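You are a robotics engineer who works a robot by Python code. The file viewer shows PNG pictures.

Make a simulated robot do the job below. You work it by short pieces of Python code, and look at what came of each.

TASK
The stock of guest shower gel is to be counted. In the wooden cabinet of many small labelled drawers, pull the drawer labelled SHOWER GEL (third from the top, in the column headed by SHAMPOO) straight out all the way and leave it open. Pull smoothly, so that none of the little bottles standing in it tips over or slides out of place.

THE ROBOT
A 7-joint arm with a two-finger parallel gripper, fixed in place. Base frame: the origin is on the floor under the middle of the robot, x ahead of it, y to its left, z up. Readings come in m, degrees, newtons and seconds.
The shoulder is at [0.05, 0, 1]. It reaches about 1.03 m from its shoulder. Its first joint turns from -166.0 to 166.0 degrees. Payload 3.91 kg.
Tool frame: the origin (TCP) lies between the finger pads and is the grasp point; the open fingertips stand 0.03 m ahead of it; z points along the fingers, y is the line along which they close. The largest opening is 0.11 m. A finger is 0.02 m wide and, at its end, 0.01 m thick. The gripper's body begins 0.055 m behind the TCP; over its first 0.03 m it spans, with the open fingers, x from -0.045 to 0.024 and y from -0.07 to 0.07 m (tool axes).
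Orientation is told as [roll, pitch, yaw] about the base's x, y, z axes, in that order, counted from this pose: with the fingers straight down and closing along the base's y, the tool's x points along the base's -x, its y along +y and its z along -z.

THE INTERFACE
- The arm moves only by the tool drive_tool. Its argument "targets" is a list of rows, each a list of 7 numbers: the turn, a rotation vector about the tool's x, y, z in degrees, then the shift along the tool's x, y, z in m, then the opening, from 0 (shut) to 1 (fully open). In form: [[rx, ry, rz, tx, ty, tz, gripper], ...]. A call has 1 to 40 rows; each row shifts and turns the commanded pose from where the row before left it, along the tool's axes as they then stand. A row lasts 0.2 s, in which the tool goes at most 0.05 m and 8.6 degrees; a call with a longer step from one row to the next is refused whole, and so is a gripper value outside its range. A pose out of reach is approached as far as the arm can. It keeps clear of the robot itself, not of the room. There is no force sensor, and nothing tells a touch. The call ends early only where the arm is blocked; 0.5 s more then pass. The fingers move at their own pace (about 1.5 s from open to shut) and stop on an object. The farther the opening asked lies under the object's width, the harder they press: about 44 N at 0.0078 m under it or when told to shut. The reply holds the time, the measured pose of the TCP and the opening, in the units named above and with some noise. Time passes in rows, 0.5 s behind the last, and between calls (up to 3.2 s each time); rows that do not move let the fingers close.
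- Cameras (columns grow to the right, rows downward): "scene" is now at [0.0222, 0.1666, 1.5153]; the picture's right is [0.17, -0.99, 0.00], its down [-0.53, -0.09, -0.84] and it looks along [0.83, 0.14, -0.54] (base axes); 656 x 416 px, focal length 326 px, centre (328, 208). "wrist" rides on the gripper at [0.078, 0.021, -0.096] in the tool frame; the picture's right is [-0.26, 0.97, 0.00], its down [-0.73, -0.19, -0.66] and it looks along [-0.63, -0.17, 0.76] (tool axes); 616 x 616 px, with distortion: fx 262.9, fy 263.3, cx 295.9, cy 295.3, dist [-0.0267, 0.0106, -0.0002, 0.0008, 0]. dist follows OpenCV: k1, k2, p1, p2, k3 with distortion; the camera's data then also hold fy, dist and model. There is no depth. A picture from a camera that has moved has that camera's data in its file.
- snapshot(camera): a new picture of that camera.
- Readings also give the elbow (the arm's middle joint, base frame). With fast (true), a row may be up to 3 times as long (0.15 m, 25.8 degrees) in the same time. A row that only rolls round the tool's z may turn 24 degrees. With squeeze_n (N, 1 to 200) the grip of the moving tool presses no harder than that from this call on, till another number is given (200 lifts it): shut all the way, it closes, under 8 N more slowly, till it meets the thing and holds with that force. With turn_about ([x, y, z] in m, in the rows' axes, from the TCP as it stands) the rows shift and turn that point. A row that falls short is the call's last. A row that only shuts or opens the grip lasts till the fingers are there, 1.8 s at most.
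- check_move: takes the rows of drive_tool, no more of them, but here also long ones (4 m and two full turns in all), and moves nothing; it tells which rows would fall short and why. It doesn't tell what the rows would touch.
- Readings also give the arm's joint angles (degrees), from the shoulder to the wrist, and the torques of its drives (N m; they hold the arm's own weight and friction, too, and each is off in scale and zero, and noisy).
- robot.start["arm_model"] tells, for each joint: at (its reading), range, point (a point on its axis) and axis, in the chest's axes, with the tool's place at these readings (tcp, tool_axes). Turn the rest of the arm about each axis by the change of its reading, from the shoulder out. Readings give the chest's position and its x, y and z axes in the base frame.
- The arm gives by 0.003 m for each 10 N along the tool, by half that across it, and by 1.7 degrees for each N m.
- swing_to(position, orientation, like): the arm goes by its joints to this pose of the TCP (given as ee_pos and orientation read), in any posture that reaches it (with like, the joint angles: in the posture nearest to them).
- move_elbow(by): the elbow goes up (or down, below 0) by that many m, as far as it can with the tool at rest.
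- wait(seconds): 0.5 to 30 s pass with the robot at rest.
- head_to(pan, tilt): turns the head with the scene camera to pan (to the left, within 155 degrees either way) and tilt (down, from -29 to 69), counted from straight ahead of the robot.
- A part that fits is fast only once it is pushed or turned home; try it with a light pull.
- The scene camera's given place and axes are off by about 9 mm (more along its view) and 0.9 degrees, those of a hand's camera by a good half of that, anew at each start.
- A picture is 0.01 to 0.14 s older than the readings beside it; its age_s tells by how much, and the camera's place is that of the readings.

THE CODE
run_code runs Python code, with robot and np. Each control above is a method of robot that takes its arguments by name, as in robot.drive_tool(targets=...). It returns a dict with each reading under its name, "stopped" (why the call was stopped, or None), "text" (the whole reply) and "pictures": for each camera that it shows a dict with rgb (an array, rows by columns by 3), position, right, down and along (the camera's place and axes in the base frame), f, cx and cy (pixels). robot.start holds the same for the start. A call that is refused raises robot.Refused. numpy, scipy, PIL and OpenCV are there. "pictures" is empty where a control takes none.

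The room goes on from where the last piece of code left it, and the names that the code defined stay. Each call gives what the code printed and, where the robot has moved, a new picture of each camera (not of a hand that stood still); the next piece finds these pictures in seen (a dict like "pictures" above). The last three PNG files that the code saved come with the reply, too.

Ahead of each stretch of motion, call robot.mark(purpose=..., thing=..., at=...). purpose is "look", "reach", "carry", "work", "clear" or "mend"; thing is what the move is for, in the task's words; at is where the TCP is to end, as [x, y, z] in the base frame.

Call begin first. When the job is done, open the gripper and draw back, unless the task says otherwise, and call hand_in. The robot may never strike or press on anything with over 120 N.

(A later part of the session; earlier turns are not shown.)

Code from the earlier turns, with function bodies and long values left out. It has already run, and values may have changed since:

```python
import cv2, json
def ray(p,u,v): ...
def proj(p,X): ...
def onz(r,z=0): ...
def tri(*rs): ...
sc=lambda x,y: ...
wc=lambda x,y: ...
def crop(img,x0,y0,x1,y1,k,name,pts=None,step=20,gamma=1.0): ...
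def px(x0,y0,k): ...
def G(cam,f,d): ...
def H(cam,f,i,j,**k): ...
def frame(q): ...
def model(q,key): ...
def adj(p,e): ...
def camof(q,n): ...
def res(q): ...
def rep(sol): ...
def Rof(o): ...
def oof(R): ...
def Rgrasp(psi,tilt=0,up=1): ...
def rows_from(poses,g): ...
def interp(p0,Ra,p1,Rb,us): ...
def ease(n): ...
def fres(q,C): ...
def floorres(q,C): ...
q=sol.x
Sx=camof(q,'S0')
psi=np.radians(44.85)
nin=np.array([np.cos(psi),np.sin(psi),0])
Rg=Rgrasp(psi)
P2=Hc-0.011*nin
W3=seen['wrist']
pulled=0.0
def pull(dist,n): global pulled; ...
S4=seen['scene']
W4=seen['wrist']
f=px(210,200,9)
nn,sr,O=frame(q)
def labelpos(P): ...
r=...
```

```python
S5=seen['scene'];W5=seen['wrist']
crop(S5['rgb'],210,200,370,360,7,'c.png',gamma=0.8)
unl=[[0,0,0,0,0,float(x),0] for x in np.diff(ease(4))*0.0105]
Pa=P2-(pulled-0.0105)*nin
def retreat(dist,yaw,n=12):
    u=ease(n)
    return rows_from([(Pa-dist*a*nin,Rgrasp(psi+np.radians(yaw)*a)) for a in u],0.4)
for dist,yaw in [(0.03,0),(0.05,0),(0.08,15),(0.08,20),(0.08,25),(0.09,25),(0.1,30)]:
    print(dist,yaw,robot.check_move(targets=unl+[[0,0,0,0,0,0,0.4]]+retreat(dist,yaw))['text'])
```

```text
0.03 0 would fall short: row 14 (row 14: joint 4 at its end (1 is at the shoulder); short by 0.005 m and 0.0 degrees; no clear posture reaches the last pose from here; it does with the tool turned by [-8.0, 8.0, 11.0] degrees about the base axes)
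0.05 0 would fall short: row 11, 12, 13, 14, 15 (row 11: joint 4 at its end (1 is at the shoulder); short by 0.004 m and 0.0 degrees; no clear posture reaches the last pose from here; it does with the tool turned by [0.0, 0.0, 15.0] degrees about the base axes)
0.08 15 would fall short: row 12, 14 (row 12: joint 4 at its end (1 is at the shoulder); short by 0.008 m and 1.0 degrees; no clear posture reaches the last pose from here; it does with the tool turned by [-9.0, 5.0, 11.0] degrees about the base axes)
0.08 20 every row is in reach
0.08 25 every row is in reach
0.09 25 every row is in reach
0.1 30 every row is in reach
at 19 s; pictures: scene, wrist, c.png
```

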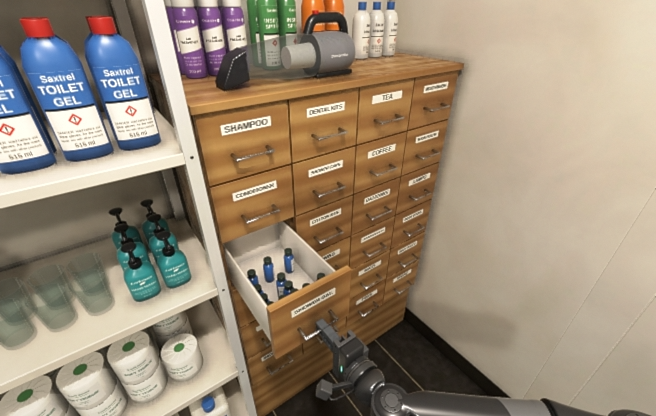

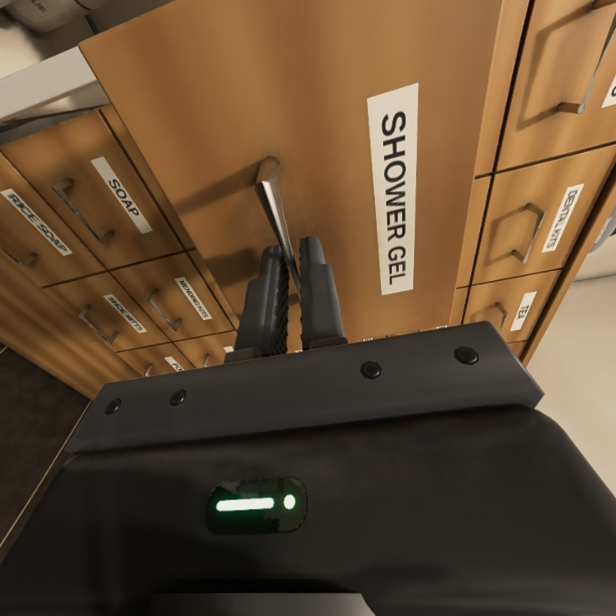

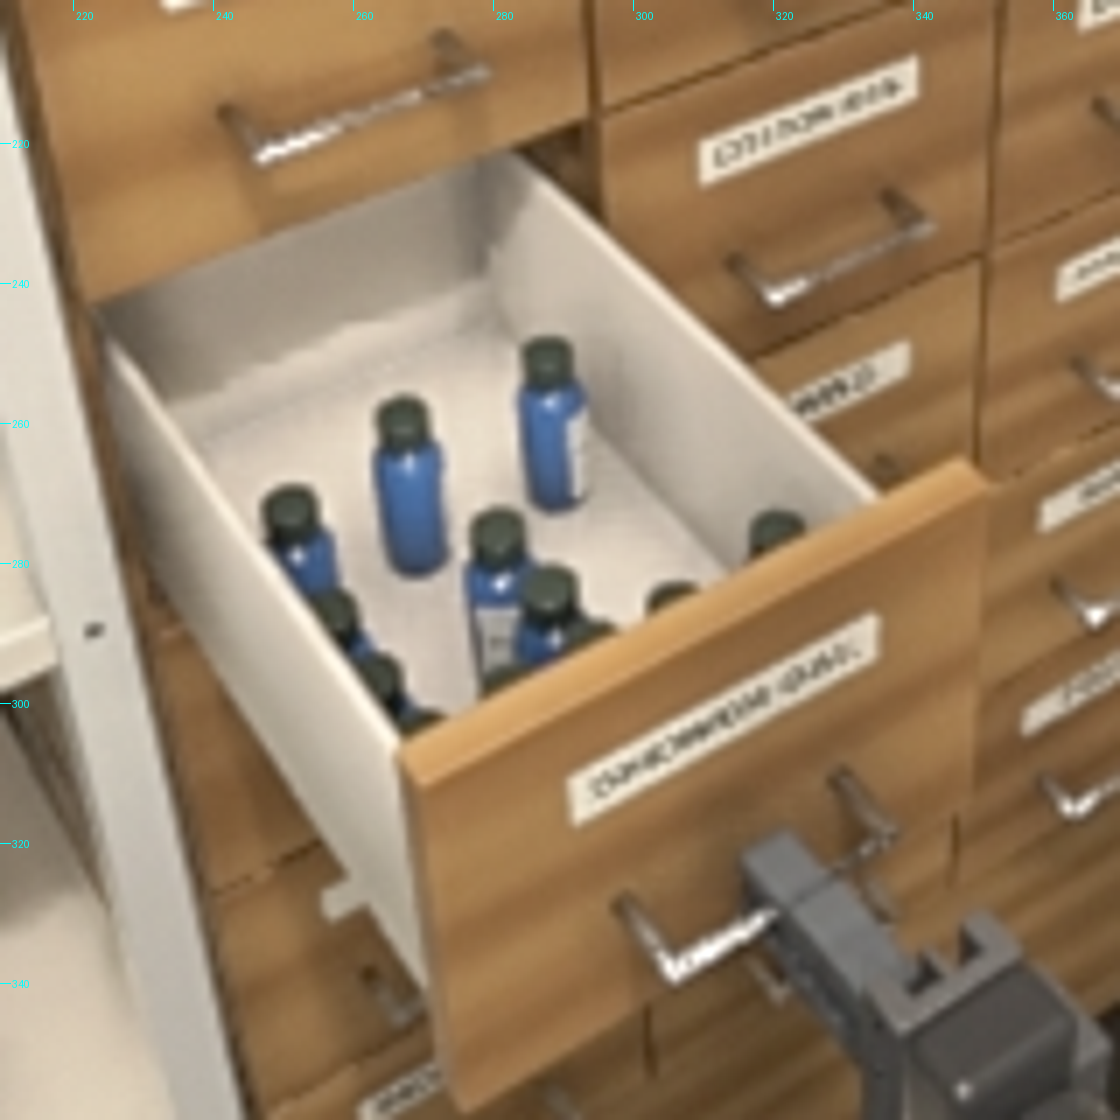

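```python
robot.mark(purpose='clear',thing='handle of the drawer labelled SHOWER GEL',at=[float(x) for x in Pa-0.1*nin])
r=robot.drive_tool(targets=unl+[[0,0,0,0,0,0,0.4]]); print(r['text'])
print('lag',Rg.T@(np.array(r['ee_pos'])-Pa))
if not r['stopped'] and r['width']>0.035:
    W6=robot.snapshot(camera='wrist')['pictures']['wrist']; print(labelpos(W6))
    r=robot.drive_tool(targets=retreat(0.1,30,13)); print(r['text'])
```

```text
time: 20.7
ee_pos: [0.4841, 0.2326, 0.8741]
orientation: [90.1, 0.1, -45.0]
width: 0.0438
joint angles: [54.4, 100.6, 69.6, 144.4, -25.4, -47.6, 3.9]
joint torques: [-0.64, -13.88, 9.07, 5.15, -0.48, -0.24, 0.03]
elbow: [0.3174, -0.3106, 0.9104]
joints allow a turn about the tool's z of: [190.0, -360.0]
chest position: [-0.0002, -0.0003, 1.0004]
chest axes: [[1.0, 0.0005, -0.0001], [-0.0005, 1.0, 0.0], [0.0001, 0.0, 1.0]]
head pan, tilt: [9.5, 32.7]
lag [-0.0004  0.0001 -0.0007]
(-2, -5, 0.93)
time: 23.6
ee_pos: [0.4149, 0.1618, 0.8737]
orientation: [90.0, -0.1, -15.0]
width: 0.0438
joint angles: [79.0, 105.6, 72.1, 142.6, -34.8, 9.5, 11.4]
joint torques: [-0.47, -12.73, 8.62, 5.79, 0.49, -0.43, 0.12]
elbow: [0.1631, -0.3852, 0.8727]
joints allow a turn about the tool's z of: [270.0, -210.0]
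chest position: [-0.0002, -0.0003, 1.0004]
chest axes: [[1.0, 0.0005, 0.0], [-0.0005, 1.0, 0.0], [0.0, 0.0, 1.0]]
head pan, tilt: [9.5, 32.7]
at 24 s; pictures: scene, wrist
```

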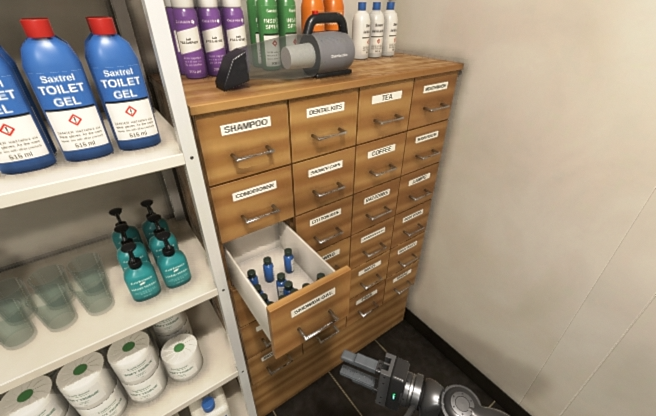

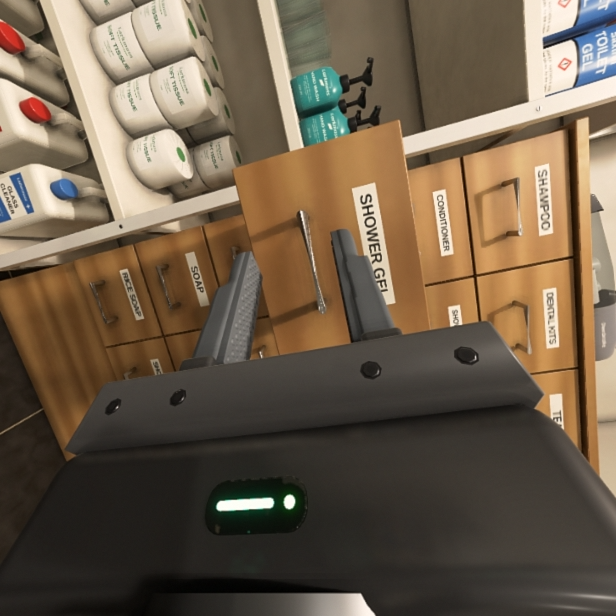

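```python
S7=seen['scene']
crop(S7['rgb'],210,200,370,360,7,'c.png',gamma=0.8)
g=lambda P:cv2.cvtColor(P['rgb'],cv2.COLOR_RGB2GRAY).astype(np.float32)
for nm,(x0,y0,x1,y1) in {'front':(275,280,345,315),'bottles':(245,245,300,292)}.items():
    print(nm,cv2.phaseCorrelate(g(S5)[y0:y1,x0:x1].copy(),g(S7)[y0:y1,x0:x1].copy()))
f7=px(210,200,7)
for a,b in [((553,290),(548,350)),((374,358),(402,411)),((235,456),(291,500)),((480,484),(499,524)),((536,545),(549,582))]:
    A=onz(ray(Sx,*f(*a)),0.92);B=onz(ray(Sx,*f7(*b)),0.92)
    print('cap moved out',round((A-B)@nin,4),'sideways',round((A-B)@sr,4))
```

```text
front ((-0.05935072296232846, -0.011489738730240617), 1.0061629112855888)
bottles ((-0.10836259842157148, 0.08305238070790111), 1.0061079892847273)
cap moved out 0.1019 sideways 0.0007
cap moved out 0.1016 sideways 0.0006
cap moved out 0.1018 sideways 0.0005
cap moved out 0.1012 sideways 0.0
cap moved out 0.102 sideways 0.0008
at 24 s; pictures: c.png
```

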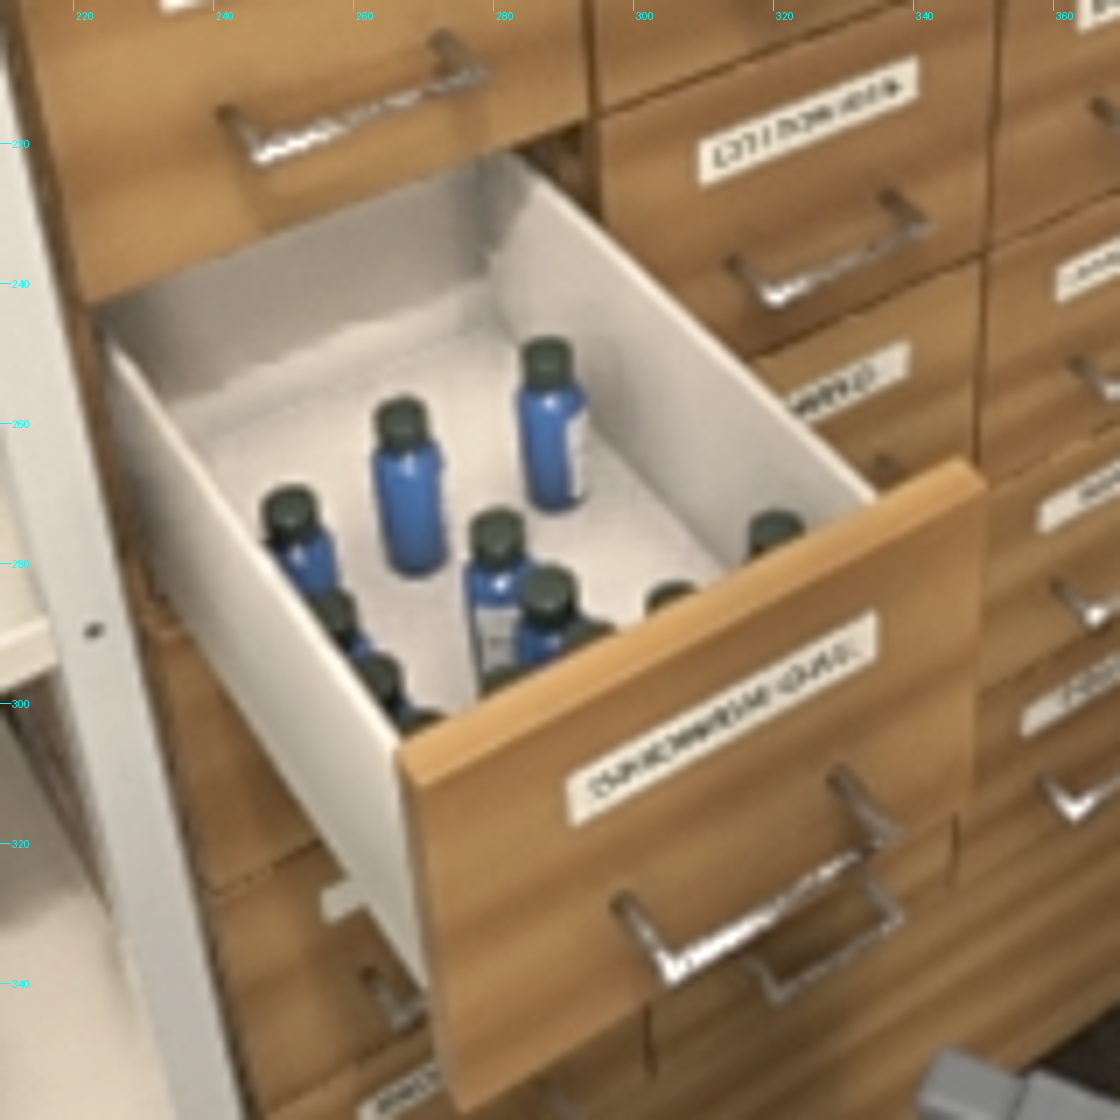

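Request:
hand_in()

```text
Handed in.
```

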